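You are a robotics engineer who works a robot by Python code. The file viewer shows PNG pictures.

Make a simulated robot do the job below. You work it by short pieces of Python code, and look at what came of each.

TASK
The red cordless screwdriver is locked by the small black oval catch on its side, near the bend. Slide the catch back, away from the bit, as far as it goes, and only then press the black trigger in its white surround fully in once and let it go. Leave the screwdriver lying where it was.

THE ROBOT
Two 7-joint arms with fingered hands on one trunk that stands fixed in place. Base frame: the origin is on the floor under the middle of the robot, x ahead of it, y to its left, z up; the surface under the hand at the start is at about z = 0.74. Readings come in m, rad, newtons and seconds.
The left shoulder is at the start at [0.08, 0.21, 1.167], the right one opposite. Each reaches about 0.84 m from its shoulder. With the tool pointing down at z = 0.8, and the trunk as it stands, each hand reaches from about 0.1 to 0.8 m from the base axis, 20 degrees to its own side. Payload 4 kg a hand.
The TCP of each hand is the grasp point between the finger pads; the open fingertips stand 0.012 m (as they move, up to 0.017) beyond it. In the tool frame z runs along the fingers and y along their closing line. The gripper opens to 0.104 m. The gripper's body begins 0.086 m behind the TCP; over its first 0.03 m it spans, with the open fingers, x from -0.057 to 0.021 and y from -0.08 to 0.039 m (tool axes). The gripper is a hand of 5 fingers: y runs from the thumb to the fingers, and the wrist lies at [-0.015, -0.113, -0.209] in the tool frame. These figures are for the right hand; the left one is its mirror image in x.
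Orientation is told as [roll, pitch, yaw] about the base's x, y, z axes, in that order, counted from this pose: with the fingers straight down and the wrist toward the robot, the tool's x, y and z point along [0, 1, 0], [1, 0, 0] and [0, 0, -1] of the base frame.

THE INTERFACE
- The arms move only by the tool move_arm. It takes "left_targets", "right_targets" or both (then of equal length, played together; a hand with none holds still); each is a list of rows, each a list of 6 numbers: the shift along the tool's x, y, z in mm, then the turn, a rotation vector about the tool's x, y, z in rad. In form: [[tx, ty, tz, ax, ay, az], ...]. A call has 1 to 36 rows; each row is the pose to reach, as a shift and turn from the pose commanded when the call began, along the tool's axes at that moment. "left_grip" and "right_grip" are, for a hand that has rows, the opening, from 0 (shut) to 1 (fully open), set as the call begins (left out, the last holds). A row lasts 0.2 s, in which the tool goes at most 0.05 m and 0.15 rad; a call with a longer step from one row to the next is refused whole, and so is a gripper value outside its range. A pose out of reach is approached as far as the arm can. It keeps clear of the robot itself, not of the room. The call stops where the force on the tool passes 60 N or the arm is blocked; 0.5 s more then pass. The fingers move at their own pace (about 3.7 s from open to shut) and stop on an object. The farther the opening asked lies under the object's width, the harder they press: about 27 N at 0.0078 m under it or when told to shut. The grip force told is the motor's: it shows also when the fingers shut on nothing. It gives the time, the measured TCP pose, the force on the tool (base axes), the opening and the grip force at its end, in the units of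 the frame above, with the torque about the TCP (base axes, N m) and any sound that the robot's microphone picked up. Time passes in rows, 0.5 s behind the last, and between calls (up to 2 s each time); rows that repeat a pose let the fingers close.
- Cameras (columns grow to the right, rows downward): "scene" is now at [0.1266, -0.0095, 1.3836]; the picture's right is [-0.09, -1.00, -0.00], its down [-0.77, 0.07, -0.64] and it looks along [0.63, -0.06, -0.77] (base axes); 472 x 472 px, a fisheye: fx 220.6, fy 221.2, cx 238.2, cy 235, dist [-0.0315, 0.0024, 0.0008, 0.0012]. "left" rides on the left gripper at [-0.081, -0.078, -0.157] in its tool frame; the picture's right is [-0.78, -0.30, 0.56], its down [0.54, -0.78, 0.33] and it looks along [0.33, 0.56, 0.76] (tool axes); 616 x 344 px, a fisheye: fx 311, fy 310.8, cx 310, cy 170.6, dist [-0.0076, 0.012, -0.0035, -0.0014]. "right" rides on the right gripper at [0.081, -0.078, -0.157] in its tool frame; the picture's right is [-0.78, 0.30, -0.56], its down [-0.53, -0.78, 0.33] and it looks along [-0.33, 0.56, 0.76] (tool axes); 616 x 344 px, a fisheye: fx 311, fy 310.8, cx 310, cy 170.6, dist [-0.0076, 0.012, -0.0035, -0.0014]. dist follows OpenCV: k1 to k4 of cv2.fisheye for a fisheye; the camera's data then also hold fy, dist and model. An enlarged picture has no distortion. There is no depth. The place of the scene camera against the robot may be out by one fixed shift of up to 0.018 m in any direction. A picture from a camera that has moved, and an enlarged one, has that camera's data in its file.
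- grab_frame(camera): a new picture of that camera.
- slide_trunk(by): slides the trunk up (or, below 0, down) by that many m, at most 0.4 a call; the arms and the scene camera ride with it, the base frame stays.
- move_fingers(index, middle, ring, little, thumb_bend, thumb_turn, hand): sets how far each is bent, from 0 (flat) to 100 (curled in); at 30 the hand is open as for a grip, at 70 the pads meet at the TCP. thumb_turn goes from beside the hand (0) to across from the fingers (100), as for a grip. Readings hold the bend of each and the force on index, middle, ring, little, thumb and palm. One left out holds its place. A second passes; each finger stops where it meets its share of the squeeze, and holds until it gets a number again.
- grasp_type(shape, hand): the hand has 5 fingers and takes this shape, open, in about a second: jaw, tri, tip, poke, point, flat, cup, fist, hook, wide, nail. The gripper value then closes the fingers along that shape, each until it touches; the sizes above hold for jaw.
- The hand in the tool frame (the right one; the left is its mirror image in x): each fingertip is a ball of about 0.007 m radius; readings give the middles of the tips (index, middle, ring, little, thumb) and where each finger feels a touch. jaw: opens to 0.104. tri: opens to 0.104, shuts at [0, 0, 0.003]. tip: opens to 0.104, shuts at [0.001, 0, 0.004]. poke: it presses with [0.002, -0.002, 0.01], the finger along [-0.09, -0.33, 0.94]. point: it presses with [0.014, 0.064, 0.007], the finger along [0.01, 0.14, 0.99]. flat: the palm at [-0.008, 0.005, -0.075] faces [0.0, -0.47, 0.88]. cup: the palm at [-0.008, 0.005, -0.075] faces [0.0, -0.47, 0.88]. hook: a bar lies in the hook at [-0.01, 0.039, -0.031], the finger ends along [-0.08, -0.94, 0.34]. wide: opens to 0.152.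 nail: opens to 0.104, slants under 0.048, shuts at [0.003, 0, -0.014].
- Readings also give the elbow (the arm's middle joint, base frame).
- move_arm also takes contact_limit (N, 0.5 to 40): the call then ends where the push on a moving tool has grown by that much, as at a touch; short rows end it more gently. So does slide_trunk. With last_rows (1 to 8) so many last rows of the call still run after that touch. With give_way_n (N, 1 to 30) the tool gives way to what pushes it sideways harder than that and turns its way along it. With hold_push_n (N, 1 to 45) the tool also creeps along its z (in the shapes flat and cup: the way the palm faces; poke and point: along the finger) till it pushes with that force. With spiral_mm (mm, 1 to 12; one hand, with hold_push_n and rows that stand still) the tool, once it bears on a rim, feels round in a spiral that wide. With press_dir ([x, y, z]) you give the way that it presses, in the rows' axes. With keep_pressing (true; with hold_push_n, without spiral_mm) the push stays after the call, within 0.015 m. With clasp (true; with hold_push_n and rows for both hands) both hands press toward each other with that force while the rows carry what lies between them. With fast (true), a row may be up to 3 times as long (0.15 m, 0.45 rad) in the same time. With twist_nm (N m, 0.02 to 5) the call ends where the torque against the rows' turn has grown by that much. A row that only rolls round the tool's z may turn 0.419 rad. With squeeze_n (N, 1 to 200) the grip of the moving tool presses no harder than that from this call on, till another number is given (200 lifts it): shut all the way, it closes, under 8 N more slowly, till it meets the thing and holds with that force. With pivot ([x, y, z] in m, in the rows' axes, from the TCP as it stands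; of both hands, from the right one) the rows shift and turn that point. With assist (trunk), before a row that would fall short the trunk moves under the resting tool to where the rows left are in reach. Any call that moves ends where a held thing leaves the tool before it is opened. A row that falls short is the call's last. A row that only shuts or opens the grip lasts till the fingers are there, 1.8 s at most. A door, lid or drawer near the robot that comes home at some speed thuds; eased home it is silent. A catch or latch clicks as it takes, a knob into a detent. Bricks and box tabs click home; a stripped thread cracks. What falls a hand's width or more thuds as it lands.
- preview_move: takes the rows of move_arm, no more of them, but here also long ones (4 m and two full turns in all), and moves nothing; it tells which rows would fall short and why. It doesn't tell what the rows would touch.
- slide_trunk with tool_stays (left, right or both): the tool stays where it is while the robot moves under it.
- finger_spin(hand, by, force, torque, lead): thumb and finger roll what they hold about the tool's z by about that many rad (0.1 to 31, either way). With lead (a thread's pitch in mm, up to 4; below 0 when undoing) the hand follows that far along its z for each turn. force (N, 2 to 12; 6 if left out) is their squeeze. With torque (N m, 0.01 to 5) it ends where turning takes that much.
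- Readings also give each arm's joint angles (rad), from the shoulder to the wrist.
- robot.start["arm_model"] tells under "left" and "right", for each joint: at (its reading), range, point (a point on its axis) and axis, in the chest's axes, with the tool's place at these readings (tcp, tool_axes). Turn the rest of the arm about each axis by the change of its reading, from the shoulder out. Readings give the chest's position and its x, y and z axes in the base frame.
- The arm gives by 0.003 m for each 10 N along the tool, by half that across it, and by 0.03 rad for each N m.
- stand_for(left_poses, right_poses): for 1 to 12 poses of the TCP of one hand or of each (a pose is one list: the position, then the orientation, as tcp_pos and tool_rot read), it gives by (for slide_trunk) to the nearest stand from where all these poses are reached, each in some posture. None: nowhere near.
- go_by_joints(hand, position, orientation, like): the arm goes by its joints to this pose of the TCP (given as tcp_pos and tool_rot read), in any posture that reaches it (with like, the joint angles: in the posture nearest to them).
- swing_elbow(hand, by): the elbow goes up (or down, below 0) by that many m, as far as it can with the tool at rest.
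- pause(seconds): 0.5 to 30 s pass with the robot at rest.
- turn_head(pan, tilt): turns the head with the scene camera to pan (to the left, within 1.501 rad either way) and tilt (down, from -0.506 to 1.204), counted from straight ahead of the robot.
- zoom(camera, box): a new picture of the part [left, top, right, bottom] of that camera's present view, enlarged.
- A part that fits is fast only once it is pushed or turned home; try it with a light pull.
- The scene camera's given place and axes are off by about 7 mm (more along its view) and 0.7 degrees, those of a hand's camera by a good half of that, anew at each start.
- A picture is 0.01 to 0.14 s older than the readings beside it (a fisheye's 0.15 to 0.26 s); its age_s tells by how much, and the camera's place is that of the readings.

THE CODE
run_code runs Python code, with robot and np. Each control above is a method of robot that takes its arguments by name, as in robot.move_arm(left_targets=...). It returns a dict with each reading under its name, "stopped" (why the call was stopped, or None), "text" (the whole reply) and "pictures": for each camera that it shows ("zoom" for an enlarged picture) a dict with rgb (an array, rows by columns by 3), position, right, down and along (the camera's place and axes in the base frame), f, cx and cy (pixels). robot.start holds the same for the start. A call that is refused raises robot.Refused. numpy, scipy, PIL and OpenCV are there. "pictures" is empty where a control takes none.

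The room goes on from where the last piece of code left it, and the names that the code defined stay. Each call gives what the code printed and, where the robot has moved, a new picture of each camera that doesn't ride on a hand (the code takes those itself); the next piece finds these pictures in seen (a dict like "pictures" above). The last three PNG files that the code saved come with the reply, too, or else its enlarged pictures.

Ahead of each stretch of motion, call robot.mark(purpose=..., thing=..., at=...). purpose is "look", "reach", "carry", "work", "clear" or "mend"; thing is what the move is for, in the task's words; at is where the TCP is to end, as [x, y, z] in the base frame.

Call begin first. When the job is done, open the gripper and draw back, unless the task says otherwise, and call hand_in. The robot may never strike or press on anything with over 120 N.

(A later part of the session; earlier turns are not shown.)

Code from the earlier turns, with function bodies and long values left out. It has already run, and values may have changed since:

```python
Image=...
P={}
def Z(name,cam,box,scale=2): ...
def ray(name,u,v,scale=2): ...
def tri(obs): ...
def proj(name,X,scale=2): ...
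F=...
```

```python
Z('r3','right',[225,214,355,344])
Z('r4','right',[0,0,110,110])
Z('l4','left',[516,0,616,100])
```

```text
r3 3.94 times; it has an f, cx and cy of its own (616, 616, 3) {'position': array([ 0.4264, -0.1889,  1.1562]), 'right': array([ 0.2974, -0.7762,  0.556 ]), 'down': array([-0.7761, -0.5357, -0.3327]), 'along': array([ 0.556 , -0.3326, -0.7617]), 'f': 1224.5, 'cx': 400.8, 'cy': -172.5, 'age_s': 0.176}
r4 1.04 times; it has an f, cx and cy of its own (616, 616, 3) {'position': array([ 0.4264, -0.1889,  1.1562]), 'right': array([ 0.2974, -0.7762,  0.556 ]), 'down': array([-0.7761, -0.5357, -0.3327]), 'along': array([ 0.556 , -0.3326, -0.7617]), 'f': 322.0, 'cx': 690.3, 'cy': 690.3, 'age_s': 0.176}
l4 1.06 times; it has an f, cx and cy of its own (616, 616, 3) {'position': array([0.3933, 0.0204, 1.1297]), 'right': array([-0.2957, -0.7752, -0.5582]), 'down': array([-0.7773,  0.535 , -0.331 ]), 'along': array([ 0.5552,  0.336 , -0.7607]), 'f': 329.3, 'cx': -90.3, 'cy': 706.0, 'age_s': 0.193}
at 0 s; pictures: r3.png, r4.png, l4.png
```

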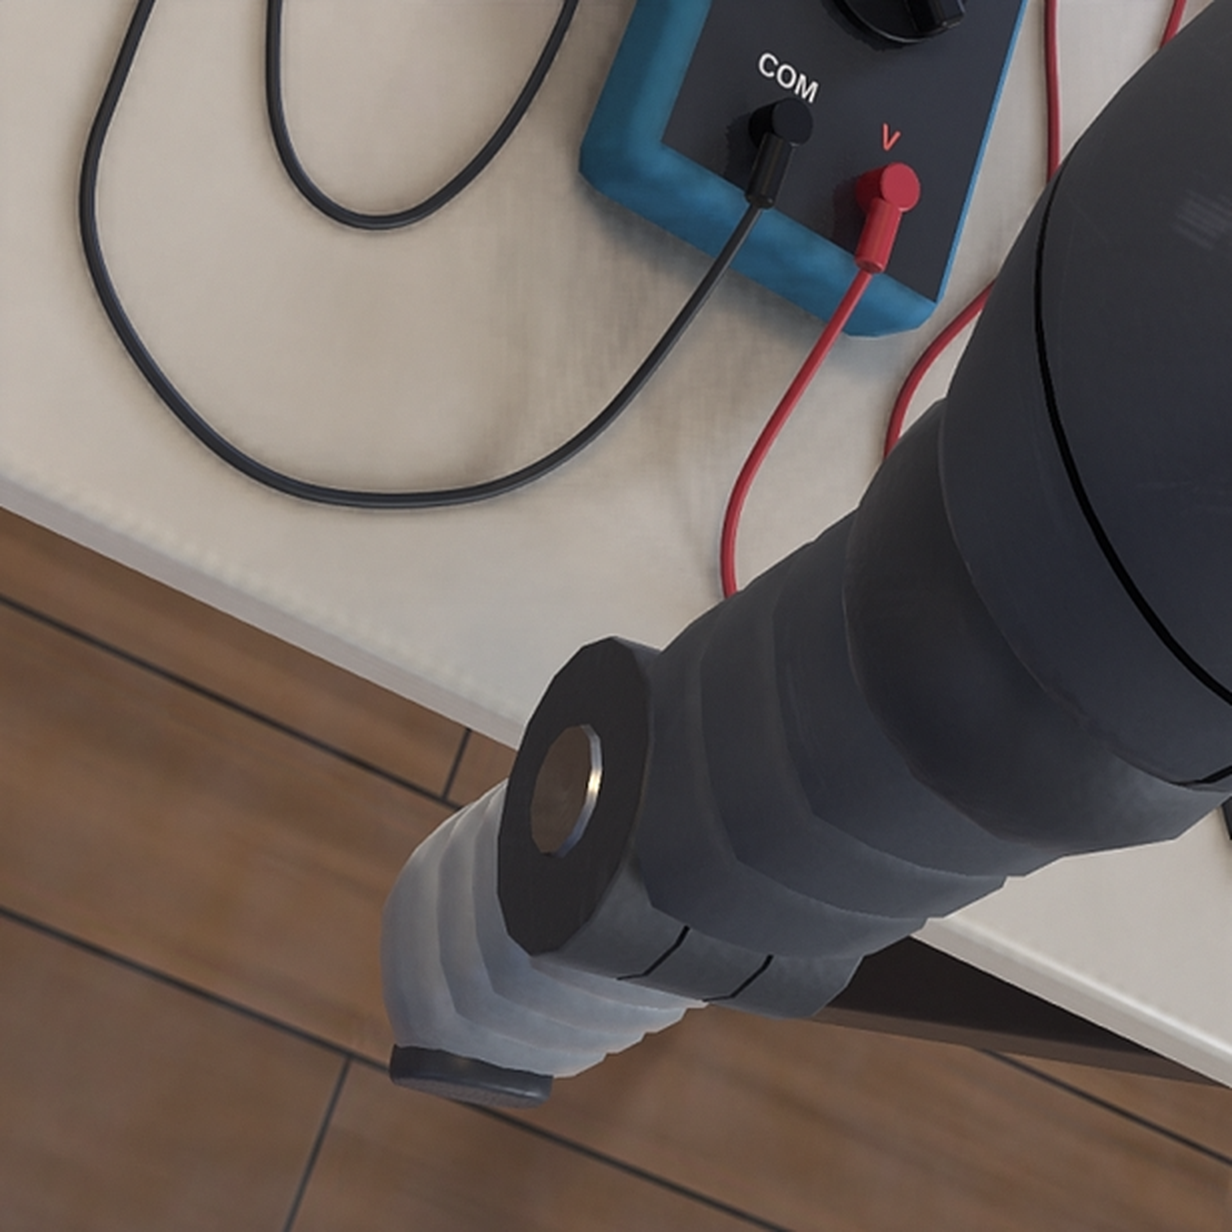

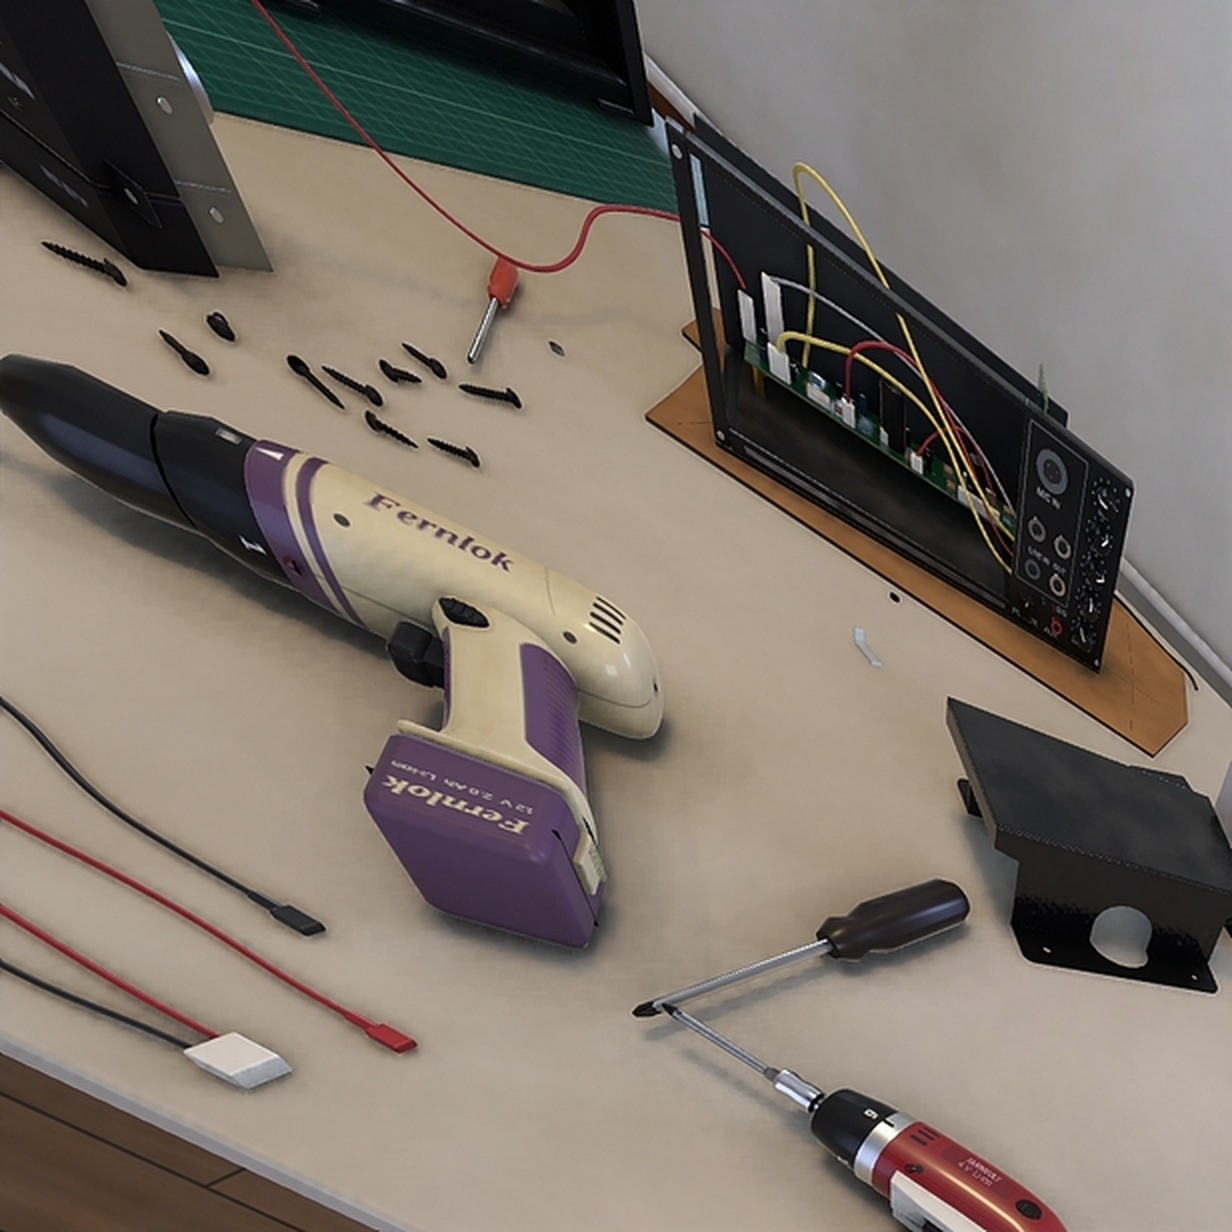

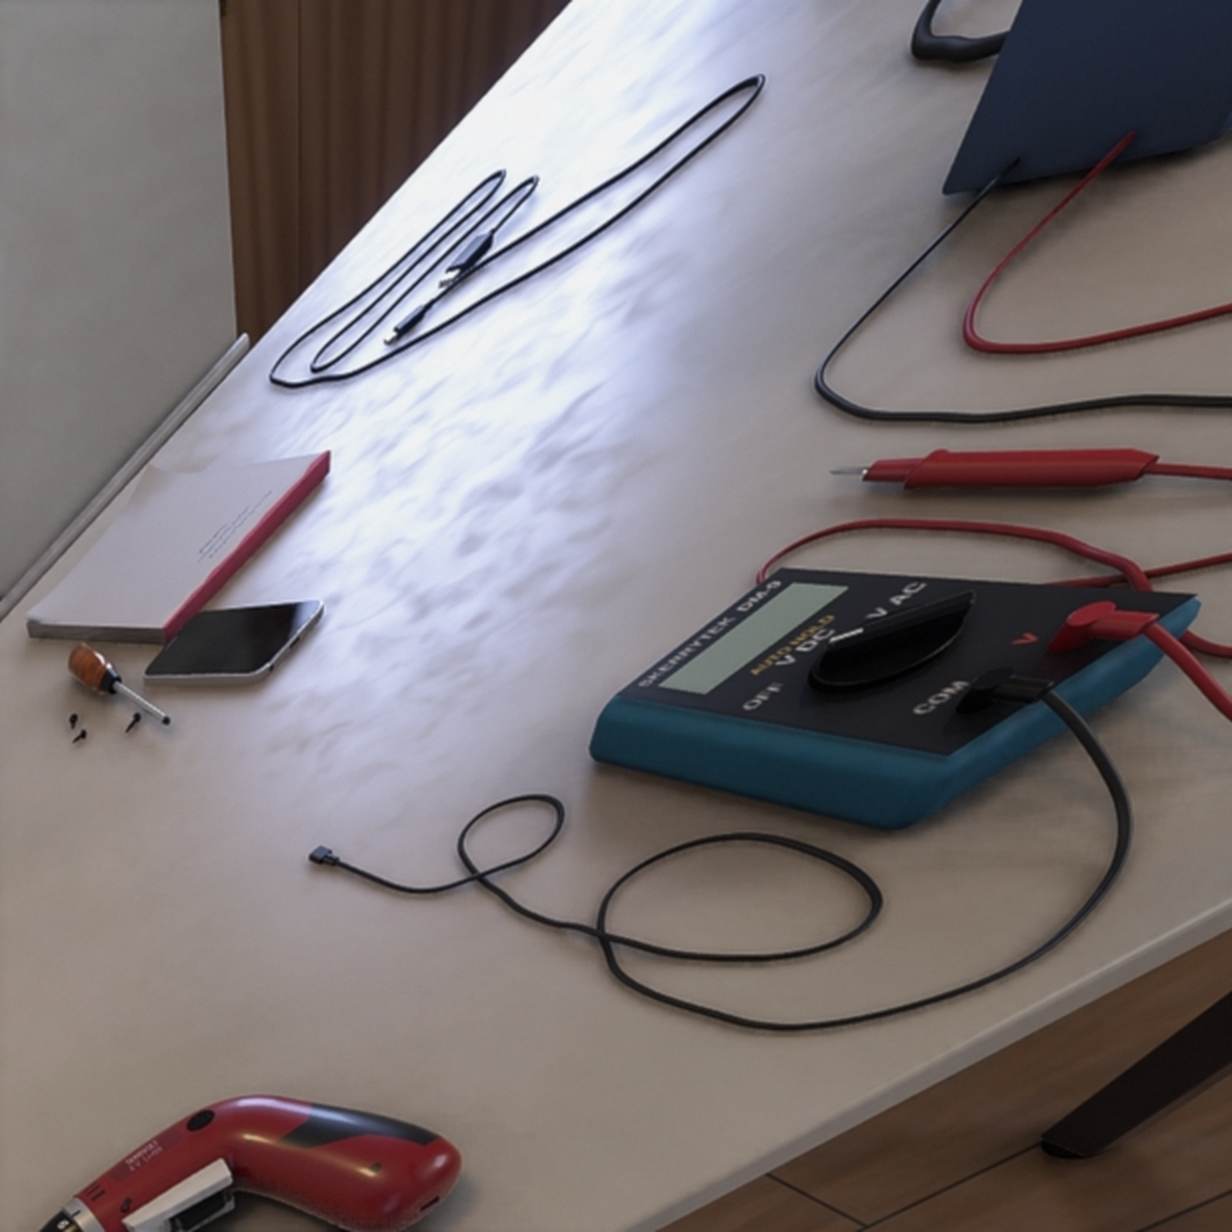

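```python
from scipy.optimize import least_squares
from scipy.spatial.transform import Rotation as Rot
R0=np.array([[0,1,0],[1,0,0],[0,0,-1.]]).T
def toolR(rpy): return Rot.from_euler('xyz',rpy).as_matrix()@R0
def toRPY(R): return Rot.from_matrix(R@R0.T).as_euler('xyz')
OBS={k:[(n,)+p for n,p in zip(['s0','l0','r0'],v)] for k,v in F.items() if k in('catch','screw1','screw2','screw0','led','usb','six')}
OBS['catch']+= [('l1',622,303),('r1',1020,600)]
OBS['screw1']+=[('l1',922,413),('r1',955,834)]
OBS['screw0']+=[('l1',186,794),('r1',424,384)]
OBS['led']+=[('l1',168,833),('r1',380,381)]
OBS['six']+=[('l2',1178,681),('r1',166,88)]
OBS['hole']=[('l2',624,296),('r0',932,43),('sL',806,284),('r4',1047,949)]
OBS['bit']=[('l2',747,1060),('r0',121,160),('sL',671,597)]
OBS['sdtip']=[('l2',749,1137),('r0',59,181),('sL',653,627),('r4',634,1013)]
OBS['plug']=[('r2',509,177),('l4',321,854),('sW',633,501)]
OBS['x1']=[('r2',427,566),('l4',478,876),('sR',47,751),('sW',673,562)]
OBS['x2']=[('r2',241,873),('l4',601,933),('sR',68,851),('sW',686,620)]
OBS['lcdBL']=[('r2',800,793),('l4',706,694),('sR',182,728)]
OBS['lcdTL']=[('r2',833,703),('l4',659,686),('sR',175,701)]
OBS['lcdTR']=[('r2',1027,840),('l4',793,584),('sR',259,697)]
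OBS['lcdBR']=[('r2',1004,928),('l4',850,586),('sR',268,723)]
OBS['redc']=[('l3',653,114),('r4',391,1035),('sL',556,770)]
OBS['whc']=[('l3',673,307),('r4',235,1055),('sL',519,843)]
OBS['dot']=[('sL',359,71),('r4',895,597)]
OBS['brk']=[('sL',571,122),('r4',948,698),('l2',65,312)]
S=robot.start
def tipw(rd,hand,i): return np.array(rd[hand+'_tcp_pos'])+toolR(rd[hand+'_tool_rot'])@np.array(rd[hand+'_fingertips'][i])
for n,h in [('r2','right'),('sR','right'),('l2','left'),('sL','left'),('l3','left'),('r3','right')]:
    print(n,[np.round(proj(n,tipw(S,h,i))) for i in range(5)])
CAM={'s':np.zeros(6),'l':np.zeros(6),'r':np.zeros(6)}
def campose(name,C=None):
    C=CAM if C is None else C
    z=P[name];R=np.array([z['right'],z['down'],z['along']]).T;e=C[name[0]]
    return z['position']+R@e[:3], R@Rot.from_rotvec(e[3:]).as_matrix()
def proj(name,X,scale=2,C=None):
    z=P[name];p,R=campose(name,C);d=(np.array(X)-p)@R
    return np.stack([(z['cx']+z['f']*d[...,0]/d[...,2]+0.5)*scale-0.5,(z['cy']+z['f']*d[...,1]/d[...,2]+0.5)*scale-0.5],-1)
def ray(name,u,v,scale=2):
    z=P[name]; u=(u+0.5)/scale-0.5; v=(v+0.5)/scale-0.5;p,R=campose(name)
    d=R@np.array([(u-z['cx'])/z['f'],(v-z['cy'])/z['f'],1]);return p,d/np.linalg.norm(d)
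KNOWN=[]
def BA():
    global PT
    ks=list(OBS);x0=np.concatenate([CAM['s'],CAM['l'],CAM['r']]+[tri(OBS[k])[0] for k in ks])
    def res(x):
        C={'s':x[:6],'l':x[6:12],'r':x[12:18]};r=[x[:3]/0.009,x[3:6]/0.009,x[6:9]/0.003,x[9:12]/0.005,x[12:15]/0.003,x[15:18]/0.005]
        for i,k in enumerate(ks):
            for n,u,v in OBS[k]: r.append((proj(n,x[18+3*i:21+3*i],C=C)-[u,v])/2)
        for n,u,v,X,s in KNOWN: r.append((proj(n,X,C=C)-[u,v])/s)
        return np.concatenate(r)
    s=least_squares(res,x0,loss='soft_l1',x_scale=0.01);x=s.x
    CAM.update({'s':x[:6],'l':x[6:12],'r':x[12:18]});PT={k:x[18+3*i:21+3*i] for i,k in enumerate(ks)}
    cov=np.linalg.inv(s.jac.T@s.jac);print('cost',s.cost,CAM,'sd',np.sqrt(np.diag(cov))[18:21])
    for k in ks: print(k,PT[k],[round(float(np.linalg.norm(proj(n,PT[k])-[u,v])),1) for n,u,v in OBS[k]])
BA()
```

```text
r2 [array([894., 583.]), array([1037.,  667.]), array([1209.,  772.]), array([1494.,  817.]), array([ 454., 2081.])]
sR [array([212., 597.]), array([247., 592.]), array([293., 585.]), array([347., 548.]), array([333., 807.])]
l2 [array([ 286., 1197.]), array([ 159., 1278.]), array([  23., 1343.]), array([-215., 1394.]), array([ 649., 2441.])]
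sL [array([557., 502.]), array([503., 503.]), array([448., 497.]), array([377., 465.]), array([505., 811.])]
l3 [array([ 208., -210.]), array([  83., -129.]), array([-51., -66.]), array([-286.,  -16.]), array([ 566., 1017.])]
r3 [array([ 935., -465.]), array([1069., -387.]), array([1230., -289.]), array([1497., -247.]), array([523., 938.])]
cost 15.218162109468498 {'s': array([ 0.0053,  0.0024, -0.0011,  0.0006,  0.0056, -0.0106]), 'l': array([-0.0005, -0.0001, -0.001 , -0.0036,  0.001 ,  0.0044]), 'r': array([-0.0007, -0.0004,  0.001 ,  0.0033,  0.0026,  0.0013])} sd [0.005  0.0027 0.0066]
catch [ 0.6485 -0.1025  0.7988] [1.6, 1.1, 0.6, 0.4, 0.4]
screw1 [ 0.6229 -0.1122  0.7953] [0.3, 2.1, 0.2, 1.0, 0.4]
screw2 [ 0.5692 -0.1338  0.7974] [0.7, 0.8, 0.2]
screw0 [ 0.6337 -0.0511  0.7958] [1.5, 1.2, 0.5, 1.2, 0.5]
led [ 0.632  -0.048   0.7947] [1.2, 1.0, 0.3, 1.0, 0.2]
usb [ 0.5504 -0.1455  0.7751] [0.6, 0.2, 0.4]
six [ 0.6457 -0.0183  0.7968] [0.8, 0.6, 0.7, 0.4, 1.0]
hole [0.8762 0.0199 0.7562] [0.5, 0.2, 0.8, 0.4]
bit [0.6452 0.0815 0.7775] [0.9, 0.5, 1.2]
sdtip [0.6371 0.0904 0.7673] [0.6, 0.4, 0.8, 1.6]
plug [ 0.7976 -0.2695  0.757 ] [0.3, 1.3, 0.7]
x1 [ 0.7078 -0.2909  0.7538] [0.5, 2.5, 2.4, 0.5]
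x2 [ 0.6318 -0.285   0.7544] [0.3, 5.5, 6.4, 1.4]
lcdBL [ 0.6928 -0.367   0.7823] [0.6, 0.3, 4.2]
lcdTL [ 0.7146 -0.3671  0.7824] [0.1, 0.6, 0.8]
lcdTR [ 0.7152 -0.4183  0.7815] [0.6, 0.4, 2.3]
lcdBR [ 0.6936 -0.4183  0.7822] [0.4, 0.3, 1.8]
redc [0.5714 0.1296 0.7569] [0.2, 1.3, 0.8]
whc [0.5339 0.1408 0.7608] [1.1, 1.0, 1.1]
dot [1.0923 0.2817 0.7548] [0.2, 0.3]
brk [0.9315 0.1342 0.8241] [0.5, 0.8, 0.3]
at 0 s; pictures: none, as the robot has not moved
```

```python
from PIL import ImageDraw
def img(name,scale=2):
    im=Image.fromarray(P[name]['rgb']);return im.resize((im.width*scale,im.height*scale),Image.LANCZOS)
def ball(d,name,X,r,col='yellow'):
    p,_=campose(name);v=X-p;v/=np.linalg.norm(v);a=np.cross(v,[0.3,0.2,1]);a/=np.linalg.norm(a);b=np.cross(v,a)
    t=np.linspace(0,2*np.pi,40)[:,None];q=proj(name,X+r*(np.cos(t)*a+np.sin(t)*b));d.line([tuple(k) for k in q],fill=col,width=1)
    c=proj(name,X);d.ellipse([c[0]-2,c[1]-2,c[0]+2,c[1]+2],fill=col)
NT=np.array([[0.006,0.0582,0.0033],[-0.0107,0.0594,0.0039],[-0.028,0.0598,0.0004],[-0.0435,0.0568,-0.019],[0,-0.0595,0.0024]])
def nomtip(rd,h,i): return np.array(rd[h+'_tcp_pos'])+toolR(rd[h+'_tool_rot'])@(NT[i]*([1,1,1] if h=='right' else [-1,1,1]))
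Z('sR2','scene',[300,180,348,228]);Z('sL2','scene',[155,215,203,263])
out=Image.new('RGB',(1800,1200))
for j,(n,h,box) in enumerate([('r2','right',(760,400,1232,872)),('sR2','right',(0,0,944,944)),('l2','left',(0,832,400,1232)),('sL2','left',(0,0,944,944)),('l3','left',(350,750,750,1150)),('r3','right',(330,750,730,1150))]):
    im=img(n);d=ImageDraw.Draw(im)
    for i in range(5): ball(d,n,nomtip(S,h,i),0.007)
    print(n,[np.round(proj(n,nomtip(S,h,i))) for i in range(5)])
    out.paste(im.crop(box).resize((600,600),Image.LANCZOS),(600*(j%3),600*(j//3)))
out.save('o.png')
```

```text
sR2 7.80 times; it has an f, cx and cy of its own (472, 472, 3) {'position': array([ 0.1266, -0.0095,  1.3836]), 'right': array([-0.0947, -0.9955, -0.0002]), 'down': array([-0.7675,  0.0732, -0.6368]), 'along': array([ 0.634 , -0.0601, -0.771 ]), 'f': 1721.7, 'cx': -497.3, 'cy': 505.9, 'age_s': 0.236}
sL2 7.98 times; it has an f, cx and cy of its own (472, 472, 3) {'position': array([ 0.1266, -0.0095,  1.3836]), 'right': array([-0.0947, -0.9955, -0.0002]), 'down': array([-0.7675,  0.0732, -0.6368]), 'along': array([ 0.634 , -0.0601, -0.771 ]), 'f': 1760.7, 'cx': 729.8, 'cy': 201.5, 'age_s': 0.236}
r2 [array([895., 590.]), array([1040.,  688.]), array([1211.,  777.]), array([1496.,  829.]), array([ 459., 2112.])]
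sR2 [array([209., 388.]), array([300., 381.]), array([403., 359.]), array([536., 275.]), array([493., 893.])]
l2 [array([ 286., 1187.]), array([ 166., 1268.]), array([  24., 1342.]), array([-209., 1385.]), array([ 661., 2427.])]
sL2 [array([526., 155.]), array([423., 158.]), array([309., 147.]), array([176.,  80.]), array([414., 759.])]
l3 [array([ 208., -220.]), array([  89., -140.]), array([-51., -67.]), array([-280.,  -24.]), array([ 577., 1003.])]
r3 [array([ 936., -459.]), array([1072., -367.]), array([1232., -284.]), array([1499., -235.]), array([528., 967.])]
at 0 s; pictures: sR2.png, sL2.png, o.png
```

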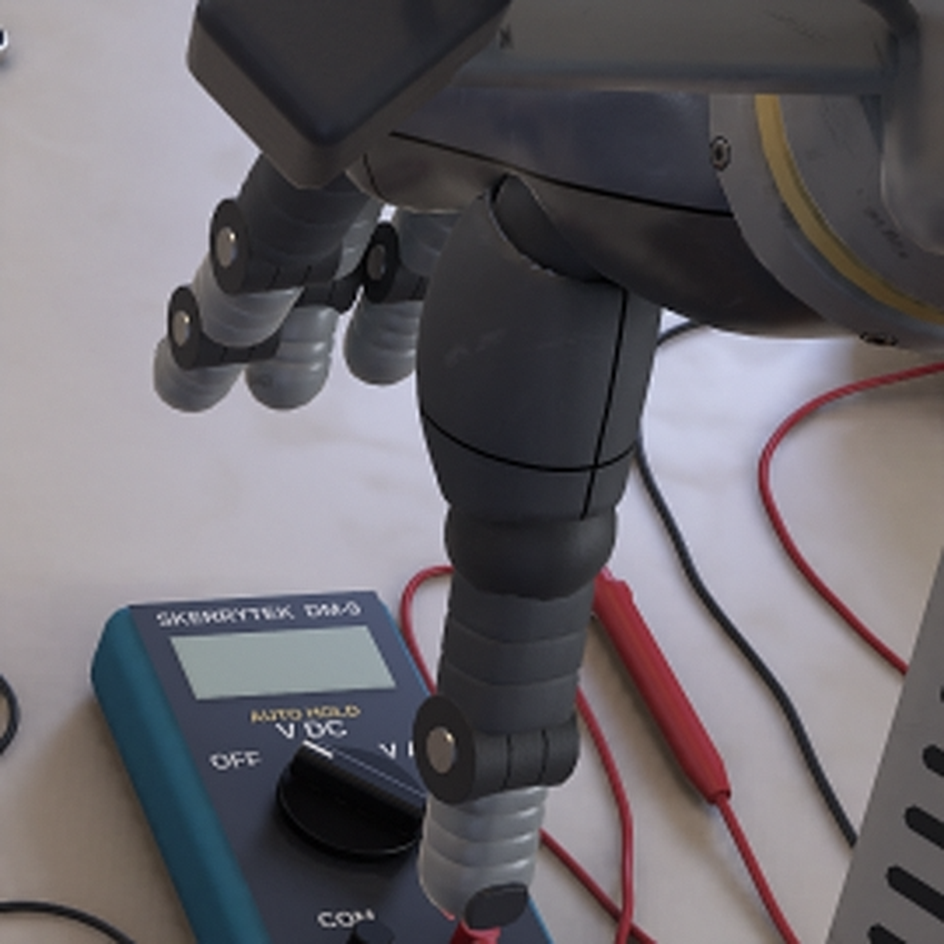

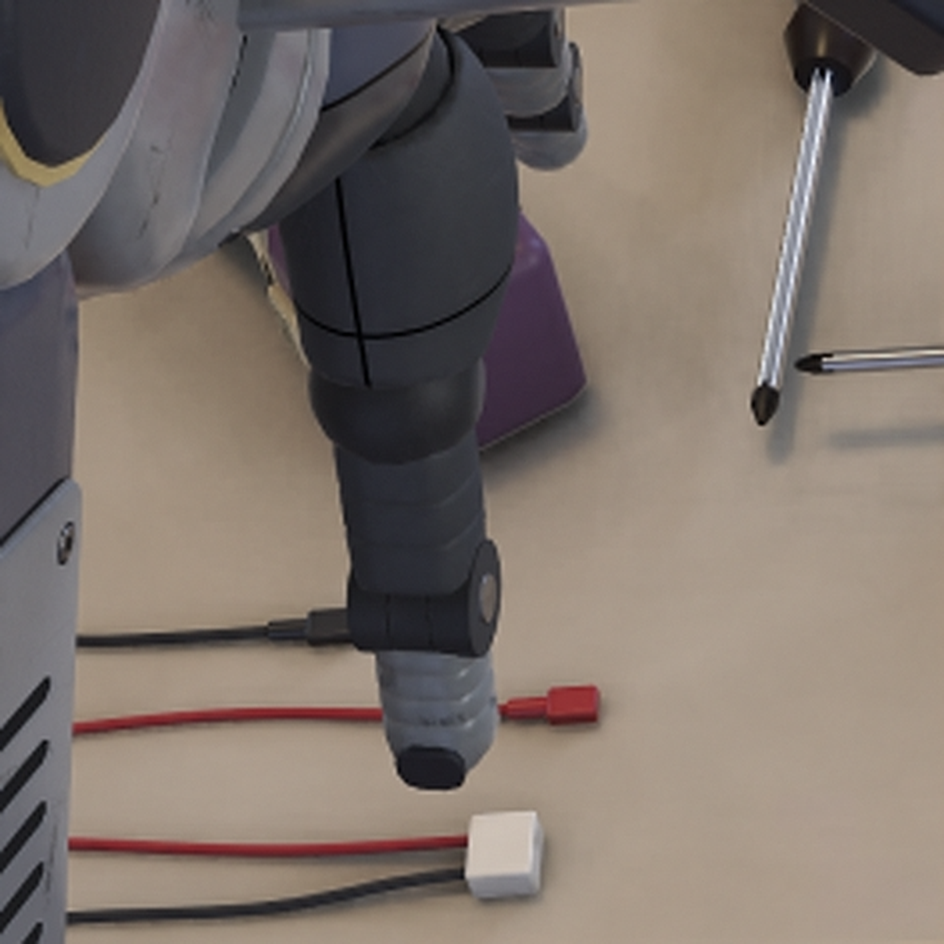

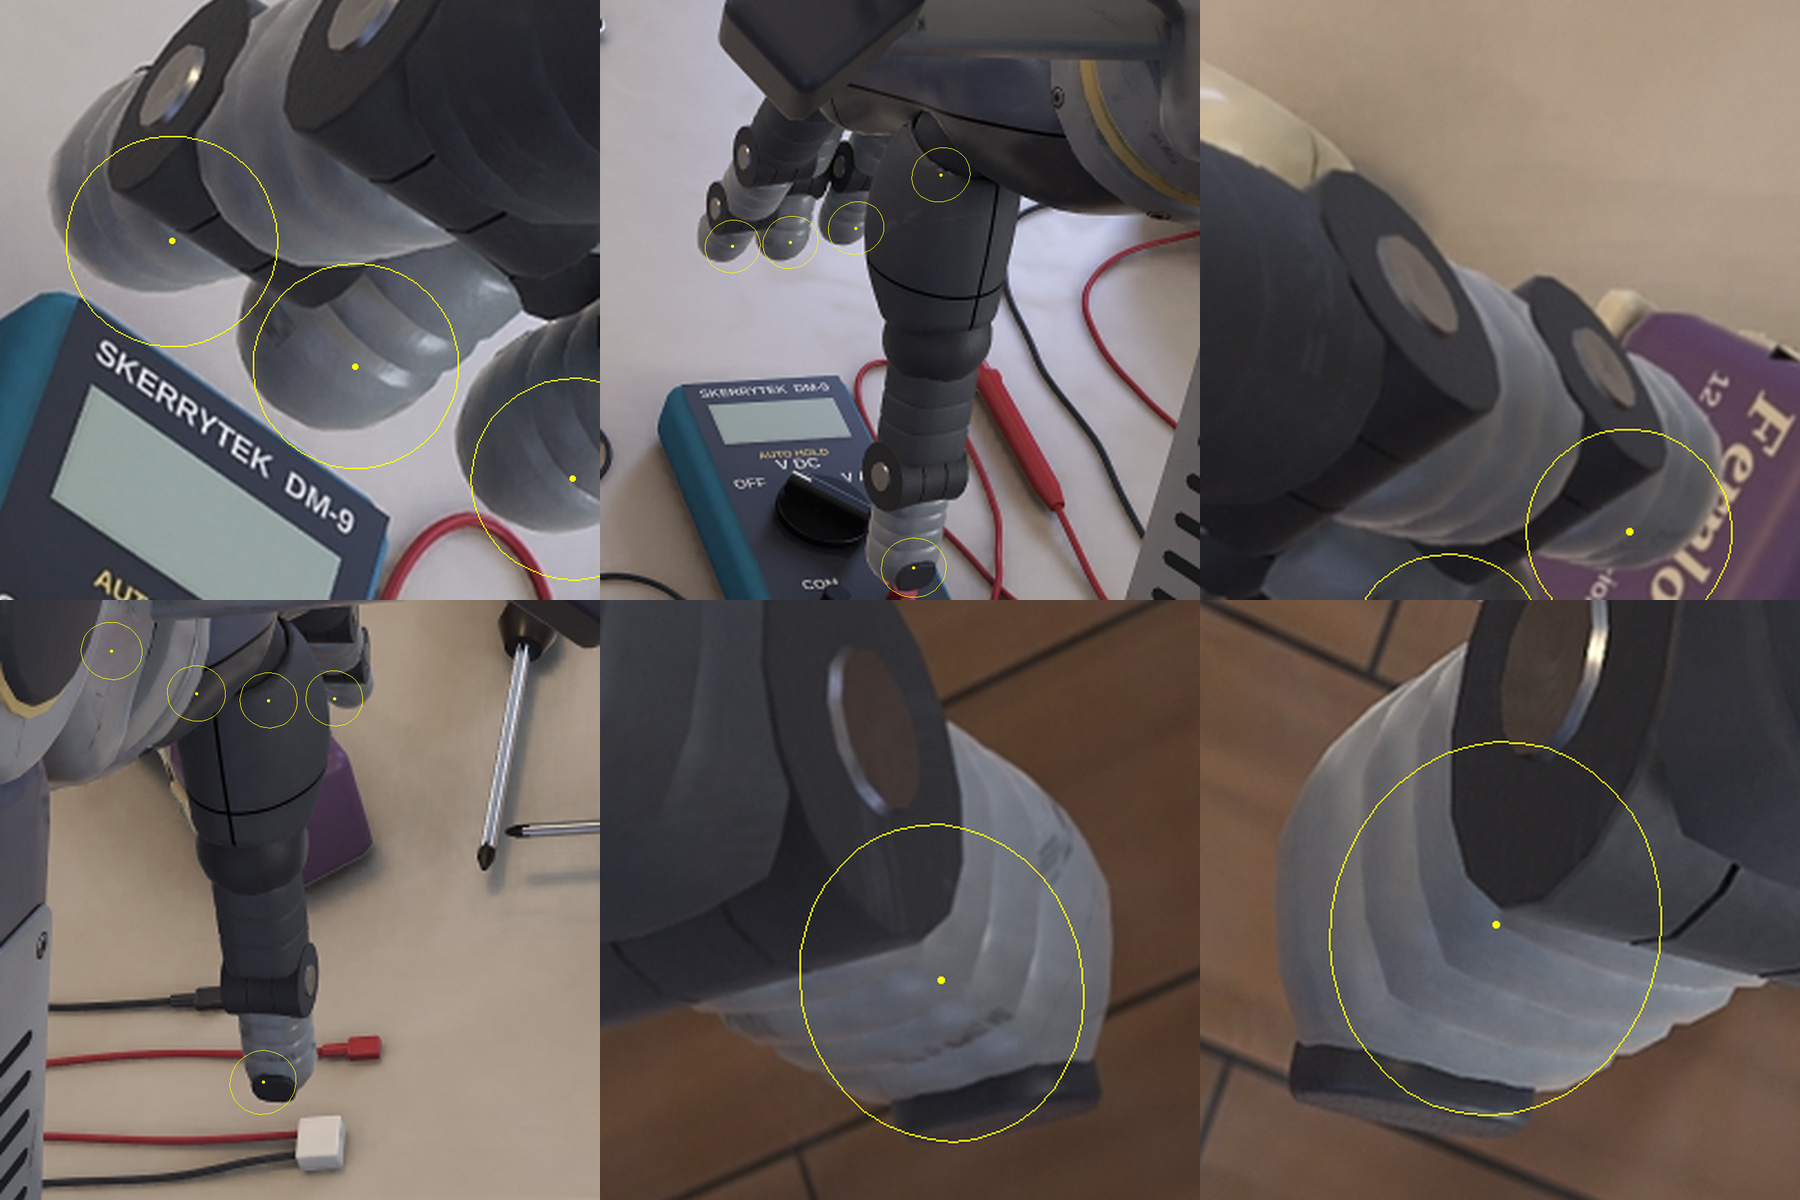

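```python
KNOWN=[('sR2',194,369,nomtip(S,'right',0),5),('sR2',287,367,nomtip(S,'right',1),5),('sR2',386,343,nomtip(S,'right',2),5),('sR2',478,875,nomtip(S,'right',4),8),
('sL2',546,129,nomtip(S,'left',0),5),('sL2',440,737,nomtip(S,'left',4),8),
('r2',880,547,nomtip(S,'right',0),10),('r2',1029,657,nomtip(S,'right',1),10),('r2',1200,737,nomtip(S,'right',2),10),('l2',277,1140,nomtip(S,'left',0),10)]
OBS['rth']=[('r3',562,790),('sR2',439,750)];OBS['rdip']=[('r2',895,468),('sR2',181,327)];OBS['rpip']=[('r2',1049,400),('sR2',226,247)];OBS['lth']=[('l3',537,837),('sL2',488,597)]
BA()
for n,u,v,X,s in KNOWN: print(n,proj(n,X)-[u,v])
G={'wTL':[(153,908),(307,394)],'wTLf':[(213,947),(272,443)],'wTR':[(750,537),(832,757)],'wTRf':[(802,622),(730,812)],'wTRfl':[(808,683),(728,848)],
'wBRf':[(821,829),(718,950)],'wBRfu':[(818,780),(718,915)],'wBLf':[(298,1114),(283,635)],
'tTL':[(520,915),(445,718)],'tBL':[(533,972),(443,762)],'tTR':[(768,755),(668,848)],'tBR':[(775,818),(665,890)],
'cF':[(544,350),(951,570)],'cB':[(703,257),(1088,632)]}
GP={}
for k,v in G.items():
    GP[k],e=tri([('l1',)+v[0],('r1',)+v[1]]);print(k,GP[k],e)
```

```text
cost 20.481607999759913 {'s': array([ 0.0039,  0.0051, -0.0099, -0.0023,  0.0068, -0.0115]), 'l': array([-0.0009,  0.0037,  0.0003, -0.0048,  0.0034,  0.0046]), 'r': array([0.0004, 0.0025, 0.0021, 0.0015, 0.002 , 0.0002])} sd [0.0028 0.0008 0.0034]
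catch [ 0.6519 -0.1033  0.7882] [1.6, 1.1, 0.6, 0.4, 0.4]
screw1 [ 0.6256 -0.1133  0.7847] [0.5, 2.1, 0.2, 1.0, 0.3]
screw2 [ 0.5706 -0.1353  0.787 ] [0.5, 0.7, 0.3]
screw0 [ 0.6368 -0.0507  0.7851] [1.5, 1.2, 0.5, 1.2, 0.5]
led [ 0.635  -0.0475  0.7839] [1.3, 1.0, 0.3, 1.0, 0.2]
usb [ 0.5513 -0.1474  0.7642] [0.8, 0.2, 0.6]
six [ 0.649  -0.0171  0.7861] [0.7, 0.6, 0.7, 0.4, 1.0]
hole [0.8848 0.022  0.7441] [0.4, 0.2, 1.2, 0.4]
bit [0.6484 0.0852 0.7663] [0.9, 0.5, 1.3]
sdtip [0.6401 0.0942 0.7558] [0.6, 0.4, 0.9, 1.7]
plug [ 0.8043 -0.2744  0.7454] [0.3, 1.3, 0.7]
x1 [ 0.7124 -0.2963  0.7423] [0.5, 2.5, 2.3, 0.4]
x2 [ 0.6346 -0.2903  0.7432] [0.2, 5.5, 6.4, 1.4]
lcdBL [ 0.697  -0.3741  0.7717] [0.6, 0.3, 4.3]
lcdTL [ 0.7193 -0.3743  0.7718] [0.1, 0.6, 0.8]
lcdTR [ 0.7199 -0.4266  0.771 ] [0.6, 0.4, 2.2]
lcdBR [ 0.6977 -0.4266  0.7718] [0.4, 0.4, 1.9]
redc [0.5728 0.1344 0.7453] [0.1, 1.3, 0.9]
whc [0.5344 0.1459 0.7494] [1.1, 1.1, 1.1]
dot [1.1054 0.2898 0.7422] [0.1, 0.1]
brk [0.9414 0.139  0.8135] [0.6, 0.5, 0.4]
rth [ 0.449  -0.2604  1.0213] [0.2, 0.6]
rdip [ 0.5549 -0.2563  1.0145] [0.0, 0.1]
rpip [ 0.5466 -0.2544  1.0379] [0.3, 0.8]
lth [0.4161 0.0909 0.9918] [0.2, 0.4]
sR2 [1.4206 3.9466]
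sR2 [-1.7958 -0.4383]
sR2 [0.6978 1.6762]
sR2 [-5.4011 -5.6238]
sL2 [-1.7048  2.5081]
sL2 [ -2.5942 -14.0829]
r2 [5.5754 3.3608]
r2 [ 2.2504 -6.6966]
r2 [3.2907 3.0982]
l2 [7.198  6.7599]
wTL [ 0.6312 -0.043   0.7805] [np.float64(0.0), np.float64(0.0)]
wTLf [ 0.624  -0.0445  0.7807] [np.float64(0.4), np.float64(0.4)]
wTR [ 0.6279 -0.099   0.7804] [np.float64(0.0), np.float64(0.0)]
wTRf [ 0.6157 -0.0961  0.7822] [np.float64(0.3), np.float64(0.3)]
wTRfl [ 0.6163 -0.0961  0.7729] [np.float64(0.1), np.float64(0.1)]
wBRf [ 0.6175 -0.0961  0.7481] [np.float64(0.1), np.float64(0.1)]
wBRfu [ 0.6167 -0.096   0.7574] [np.float64(0.1), np.float64(0.1)]
wBLf [ 0.6223 -0.0463  0.7493] [np.float64(0.1), np.float64(0.1)]
tTL [ 0.6152 -0.0679  0.768 ] [np.float64(0.4), np.float64(0.4)]
tBL [ 0.6152 -0.0678  0.7584] [np.float64(0.2), np.float64(0.2)]
tTR [ 0.6148 -0.0911  0.7688] [np.float64(0.1), np.float64(0.1)]
tBR [ 0.6153 -0.091   0.7584] [np.float64(0.2), np.float64(0.2)]
cF [ 0.6513 -0.0964  0.7885] [np.float64(1.0), np.float64(1.0)]
cB [ 0.6523 -0.1105  0.788 ] [np.float64(1.0), np.float64(1.0)]
at 0 s; pictures: none, as the robot has not moved
```

```python
from scipy.spatial.transform import Slerp
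from scipy.interpolate import CubicSpline
D=np.radians
def pose(rd,h): return np.array(rd[h+'_tcp_pos']),toolR(rd[h+'_tool_rot'])
def rows_from(p0,Ra,poses):
    return [list(map(float,np.r_[Ra.T@(p-p0)*1000,Rot.from_matrix(Ra.T@R).as_rotvec()])) for p,R in poses]
def bez(pts,t):
    pts=[np.array(p,float) for p in pts]
    while len(pts)>1: pts=[a*(1-t)+b*t for a,b in zip(pts[:-1],pts[1:])]
    return pts[0]
def path(pts,Ra,Rb,n,rend=1.0):
    sl=Slerp([0,1],Rot.from_matrix([Ra,Rb]));o=[]
    for i in range(1,n+1):
        t=i/n;s=t*t*(3-2*t);tr=min(1,t/rend);o.append((bez(pts,s),sl(tr*tr*(3-2*tr)).as_matrix()))
    return o
RL=toolR([D(-25),0,D(-10)]);pLg=np.array([0.649,-0.036,0.768])
print('left z',RL[:,2],'wrist',pLg+RL@[0.015,-0.113,-0.209],'cam',pLg+RL@[-0.081,-0.078,-0.157])
for t in [[-0.006,0.029,0.005],[0.011,0.029,0.005],[0.028,0.045,0.002],[0.043,0.043,-0.016],[0,-0.03,0.005]]: print(pLg+RL@t)
RRc=toolR([0,0,D(25)]);tipP=np.array([0.014,0.063,0.0])
pRc=np.array([0.652,-0.094,0.795])-RRc@tipP
print('right catch',pRc,'cam',pRc+RRc@[0.081,-0.078,-0.157],'wrist',pRc+RRc@[-0.015,-0.113,-0.209])
RRt=toolR([0,0,D(0)]);pRt=np.array([0.612,-0.078,0.765])-RRt@[0.018,0.088,-0.017]
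print('right trig',pRt,'cam',pRt+RRt@[0.081,-0.078,-0.157],'wrist',pRt+RRt@[-0.015,-0.113,-0.209])
pl,Rl=pose(S,'left');pr,Rr=pose(S,'right')
pL1=pLg-RL[:,2]*0.055;pR1=pRc+[0,0,0.035]
LP=path([pl,pL1-RL[:,2]*0.09,pL1],Rl,RL,14);RP=path([pr,pR1+[0,0,0.08],pR1],Rr,RRc,14)
print(robot.preview_move(left_targets=rows_from(pl,Rl,LP+[(pLg,RL)]*3),right_targets=rows_from(pr,Rr,RP+[(pRc,RRc),(pRt+[-0.02,0,0.05],RRt),(pRt,RRt)]))['text'])
print([round(float(np.linalg.norm(a+A@[-0.081,-0.078,-0.157]-b-B@[0.081,-0.078,-0.157])),3) for (a,A),(b,B) in zip(LP,RP)])
```

```text
left z [-0.0734 -0.4162 -0.9063] wrist [0.5554 0.084  0.9511] cam [ 0.571  -0.0294  0.9445]
[ 0.6762 -0.0485  0.766 ]
[ 0.6789 -0.0333  0.7588]
[ 0.6976 -0.0197  0.7544]
[0.6993 0.0016 0.7643]
[ 0.6191 -0.0329  0.7635]
right catch [ 0.6008 -0.1333  0.795 ] cam [ 0.4959 -0.0929  0.952 ] wrist [ 0.5047 -0.1947  1.004 ]
right trig [ 0.524 -0.096  0.748] cam [ 0.446 -0.015  0.905] wrist [ 0.411 -0.111  0.957]
every row is in reach
left fingertips at the last pose, as now bent (base frame): [[0.704, -0.052, 0.77], [0.708, -0.038, 0.762], [0.712, -0.021, 0.758], [0.712, 0.001, 0.769], [0.59, -0.026, 0.768]]
right fingertips at the last pose, as now bent (base frame): [[0.58, -0.089, 0.745], [0.581, -0.106, 0.744], [0.581, -0.123, 0.748], [0.579, -0.138, 0.767], [0.463, -0.095, 0.746]]
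[0.212, 0.198, 0.179, 0.158, 0.138, 0.122, 0.113, 0.108, 0.108, 0.109, 0.112, 0.115, 0.117, 0.117]
at 0 s; pictures: scene
```

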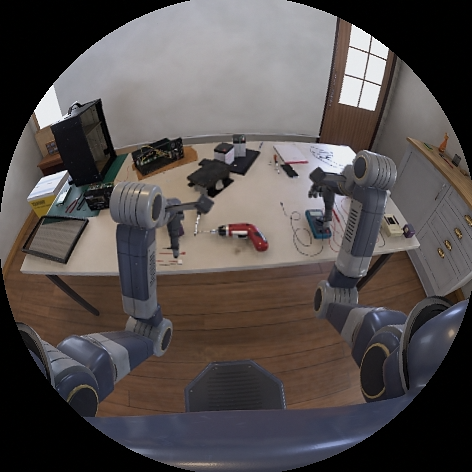

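```python
robot.mark(purpose="reach",thing="the small black oval catch",at=[float(v) for v in pR1])
r=robot.grasp_type(shape="point",hand="right")
print(r['text'])
robot.mark(purpose="reach",thing="the red cordless screwdriver",at=[float(v) for v in pL1])
r=robot.move_arm(left_targets=rows_from(pl,Rl,LP),right_targets=rows_from(pr,Rr,RP),left_grip=0.75,squeeze_n=18)
print(r['text']);CMD={'left':(pL1,RL),'right':(pR1,RRc)};r1=r
for c in ['left','right']:
    Image.fromarray(robot.grab_frame(camera=c)['pictures'][c]['rgb']).resize((1232,688),Image.LANCZOS).save(c+'.png')
```

```text
time_s: 1.6
left_tcp_pos: [0.4712, 0.1026, 0.9713]
left_tool_rot: [0.003, 0.002, -0.002]
left_force: [-0.7, 0.2, -0.2]
left_torque: [0.0, 0.01, 0.01]
left_gripper_width: 0.1041
left_gripper_force: 0.1
left_shape: jaw
left_bend: [30.0, 30.0, 30.0, 30.0, 30.0, 97.0]
left_finger forces: [0.1, 0.1, 0.1, 0.0, 0.0, 0.1]
left_fingertips: [[-0.006, 0.0579, 0.0036], [0.0112, 0.0592, 0.0039], [0.0273, 0.0599, 0.0003], [0.0438, 0.0566, -0.0189], [0.0001, -0.0592, 0.0022]]
left_joint angles: [-0.237, 0.625, -0.103, 2.0, -0.157, -2.004, 0.229]
left_elbow: [0.2373, 0.1726, 0.9137]
right_tcp_pos: [0.504, -0.2722, 1.0014]
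right_tool_rot: [0.003, 0.001, -0.003]
right_force: [0.3, -0.4, -0.7]
right_torque: [0.04, -0.03, -0.04]
right_gripper_width: 0.0
right_gripper_force: 0.1
right_shape: point
right_bend: [26.0, 96.0, 98.0, 97.0, 100.0, 63.0]
right_finger forces: [0.0, 0.0, 0.1, 0.0, 0.0, 0.0]
right_fingertips: [[0.0136, 0.0658, -0.001], [-0.0102, -0.0082, -0.052], [-0.0253, -0.0101, -0.0601], [-0.0373, -0.0111, -0.063], [0.0196, 0.0337, -0.0262]]
right_joint angles: [0.253, 0.764, -0.01, 1.888, 0.169, -2.016, -0.119]
right_elbow: [0.2682, -0.2586, 0.9342]
trunk travel left (down, up): [-0.542, 0.298]
chest position: [0.0032, -0.0015, 1.1676]
chest axes: [[1.0, 0.0, -0.0025], [0.0, 1.0, 0.0005], [0.0025, -0.0005, 1.0]]
head pan, tilt: [-0.094, 0.878]
time_s: 5.5
left_tcp_pos: [0.6519, -0.0111, 0.8193]
left_tool_rot: [-0.437, 0.0, -0.172]
left_force: [-0.4, 0.0, 0.6]
left_torque: [-0.01, 0.0, 0.0]
left_gripper_width: 0.0781
left_gripper_force: 0.1
left_shape: jaw
left_bend: [40.0, 40.0, 40.0, 40.0, 40.0, 99.0]
left_finger forces: [0.1, 0.0, 0.0, 0.1, 0.0, 0.1]
left_fingertips: [[-0.0055, 0.0465, 0.0038], [0.0116, 0.0468, 0.0046], [0.0275, 0.0469, -0.0002], [0.0434, 0.0477, -0.0138], [0.0008, -0.0457, 0.003]]
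left_joint angles: [-0.251, 0.764, 0.08, 0.969, 0.332, -1.065, 0.091]
left_elbow: [0.2677, 0.1603, 0.9375]
right_tcp_pos: [0.5994, -0.1341, 0.8293]
right_tool_rot: [0.005, 0.0, 0.437]
right_force: [-1.2, -0.5, 0.2]
right_torque: [0.0, 0.03, -0.02]
right_gripper_width: 0.0961
right_gripper_force: 0.0
right_shape: point
right_bend: [29.0, 100.0, 100.0, 100.0, 98.0, 87.0]
right_finger forces: [0.0, 0.0, 0.0, 0.1, 0.1, 0.0]
right_fingertips: [[0.0135, 0.0616, 0.0001], [-0.0099, -0.0079, -0.0584], [-0.0248, -0.01, -0.0627], [-0.0376, -0.0106, -0.0668], [0.0179, 0.0305, -0.0279]]
right_joint angles: [0.056, 0.593, -0.138, 1.374, 0.297, -1.349, -0.326]
right_elbow: [0.2333, -0.2199, 0.9077]
left joints allow a turn about the tool's z of: [1.047, -1.396]
right joints allow a turn about the tool's z of: [2.443, -1.571]
trunk travel left (down, up): [-0.542, 0.298]
chest position: [0.003, -0.0005, 1.1686]
chest axes: [[1.0, 0.0, -0.0031], [0.0, 1.0, 0.0003], [0.0031, -0.0003, 1.0]]
head pan, tilt: [-0.094, 0.878]
at 6 s; pictures: scene, left.png, right.png
```

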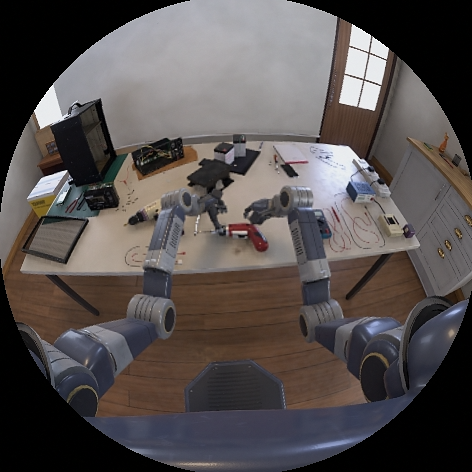

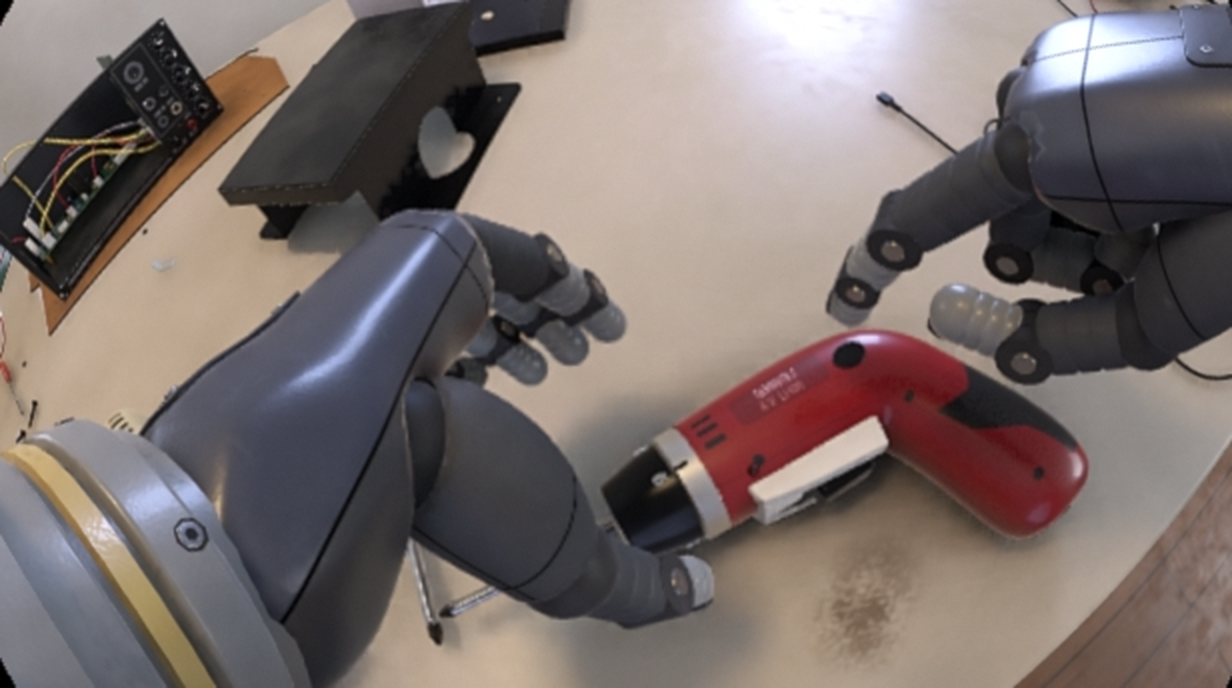

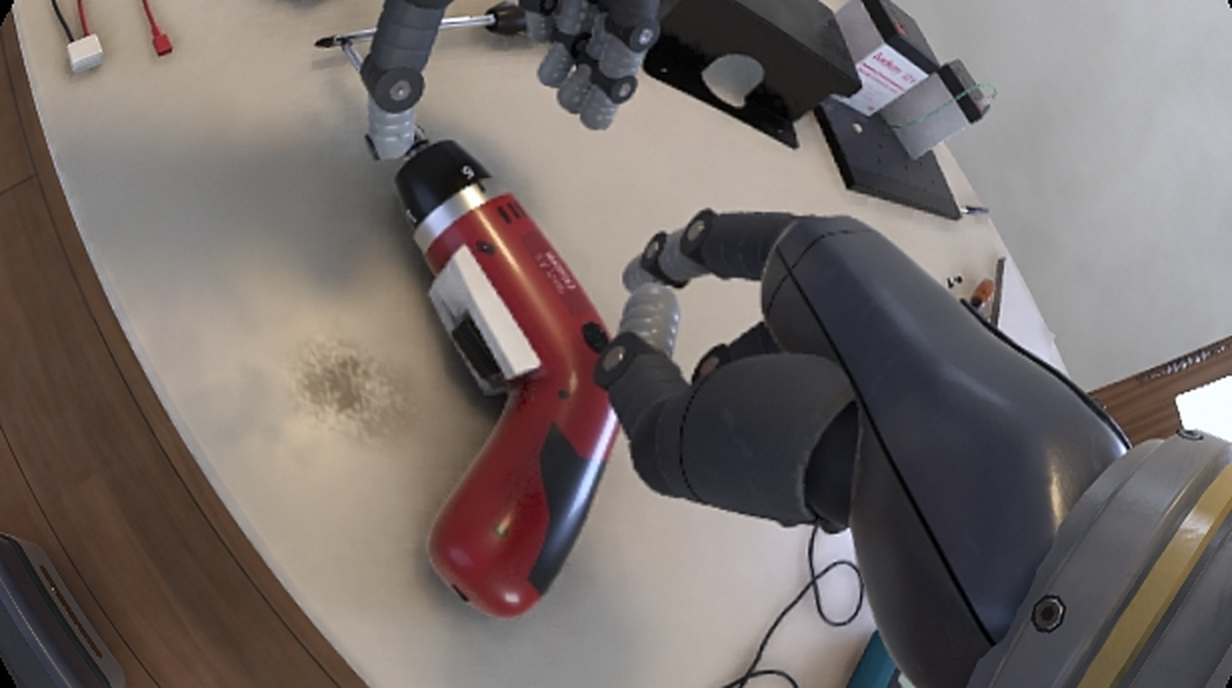

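```python
Z('l5','left',[320,115,480,275])
Z('r5','right',[185,60,345,220])
Z('s5','scene',[200,185,290,275])
for n in ['l5','r5','s5']:
    print(n,{k:np.round(proj(n,PT[k])) for k in ['catch','screw0','screw1','led','six']},np.round(proj(n,tipw(r1,'right',0))))
```

```text
l5 3.27 times; it has an f, cx and cy of its own (616, 616, 3) {'position': array([ 0.5747, -0.0051,  0.9976]), 'right': array([-0.4519, -0.8747, -0.1751]), 'down': array([-0.7077,  0.471 , -0.5266]), 'along': array([ 0.5431, -0.1141, -0.8318]), 'f': 1017.6, 'cx': -32.9, 'cy': 211.2, 'age_s': 0.177}
r5 3.51 times; it has an f, cx and cy of its own (616, 616, 3) {'position': array([ 0.4948, -0.0914,  0.9868]), 'right': array([ 0.5982, -0.5811,  0.5517]), 'down': array([-0.4786, -0.8113, -0.3358]), 'along': array([ 0.6428, -0.0633, -0.7634]), 'f': 1090.8, 'cx': 486.9, 'cy': 430.6, 'age_s': 0.193}
s5 5.06 times; it has an f, cx and cy of its own (472, 472, 3) {'position': array([ 0.1273, -0.0092,  1.3835]), 'right': array([-0.0945, -0.9955,  0.    ]), 'down': array([-0.7678,  0.0729, -0.6365]), 'along': array([ 0.6336, -0.0602, -0.7713]), 'f': 1116.4, 'cx': 199.1, 'cy': 262.7, 'age_s': 0.253}
l5 {'catch': array([721., 460.]), 'screw0': array([401., 815.]), 'screw1': array([957., 609.]), 'led': array([385., 847.]), 'six': array([ 69., 875.])} [737. 295.]
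r5 {'catch': array([892., 853.]), 'screw0': array([513., 541.]), 'screw1': array([ 778., 1053.]), 'led': array([480., 528.]), 'six': array([418., 250.])} [1048.  664.]
s5 {'catch': array([496., 423.]), 'screw0': array([354., 469.]), 'screw1': array([532., 483.]), 'led': array([346., 475.]), 'six': array([258., 447.])} [481. 350.]
at 6 s; pictures: l5.png, r5.png, s5.png
```

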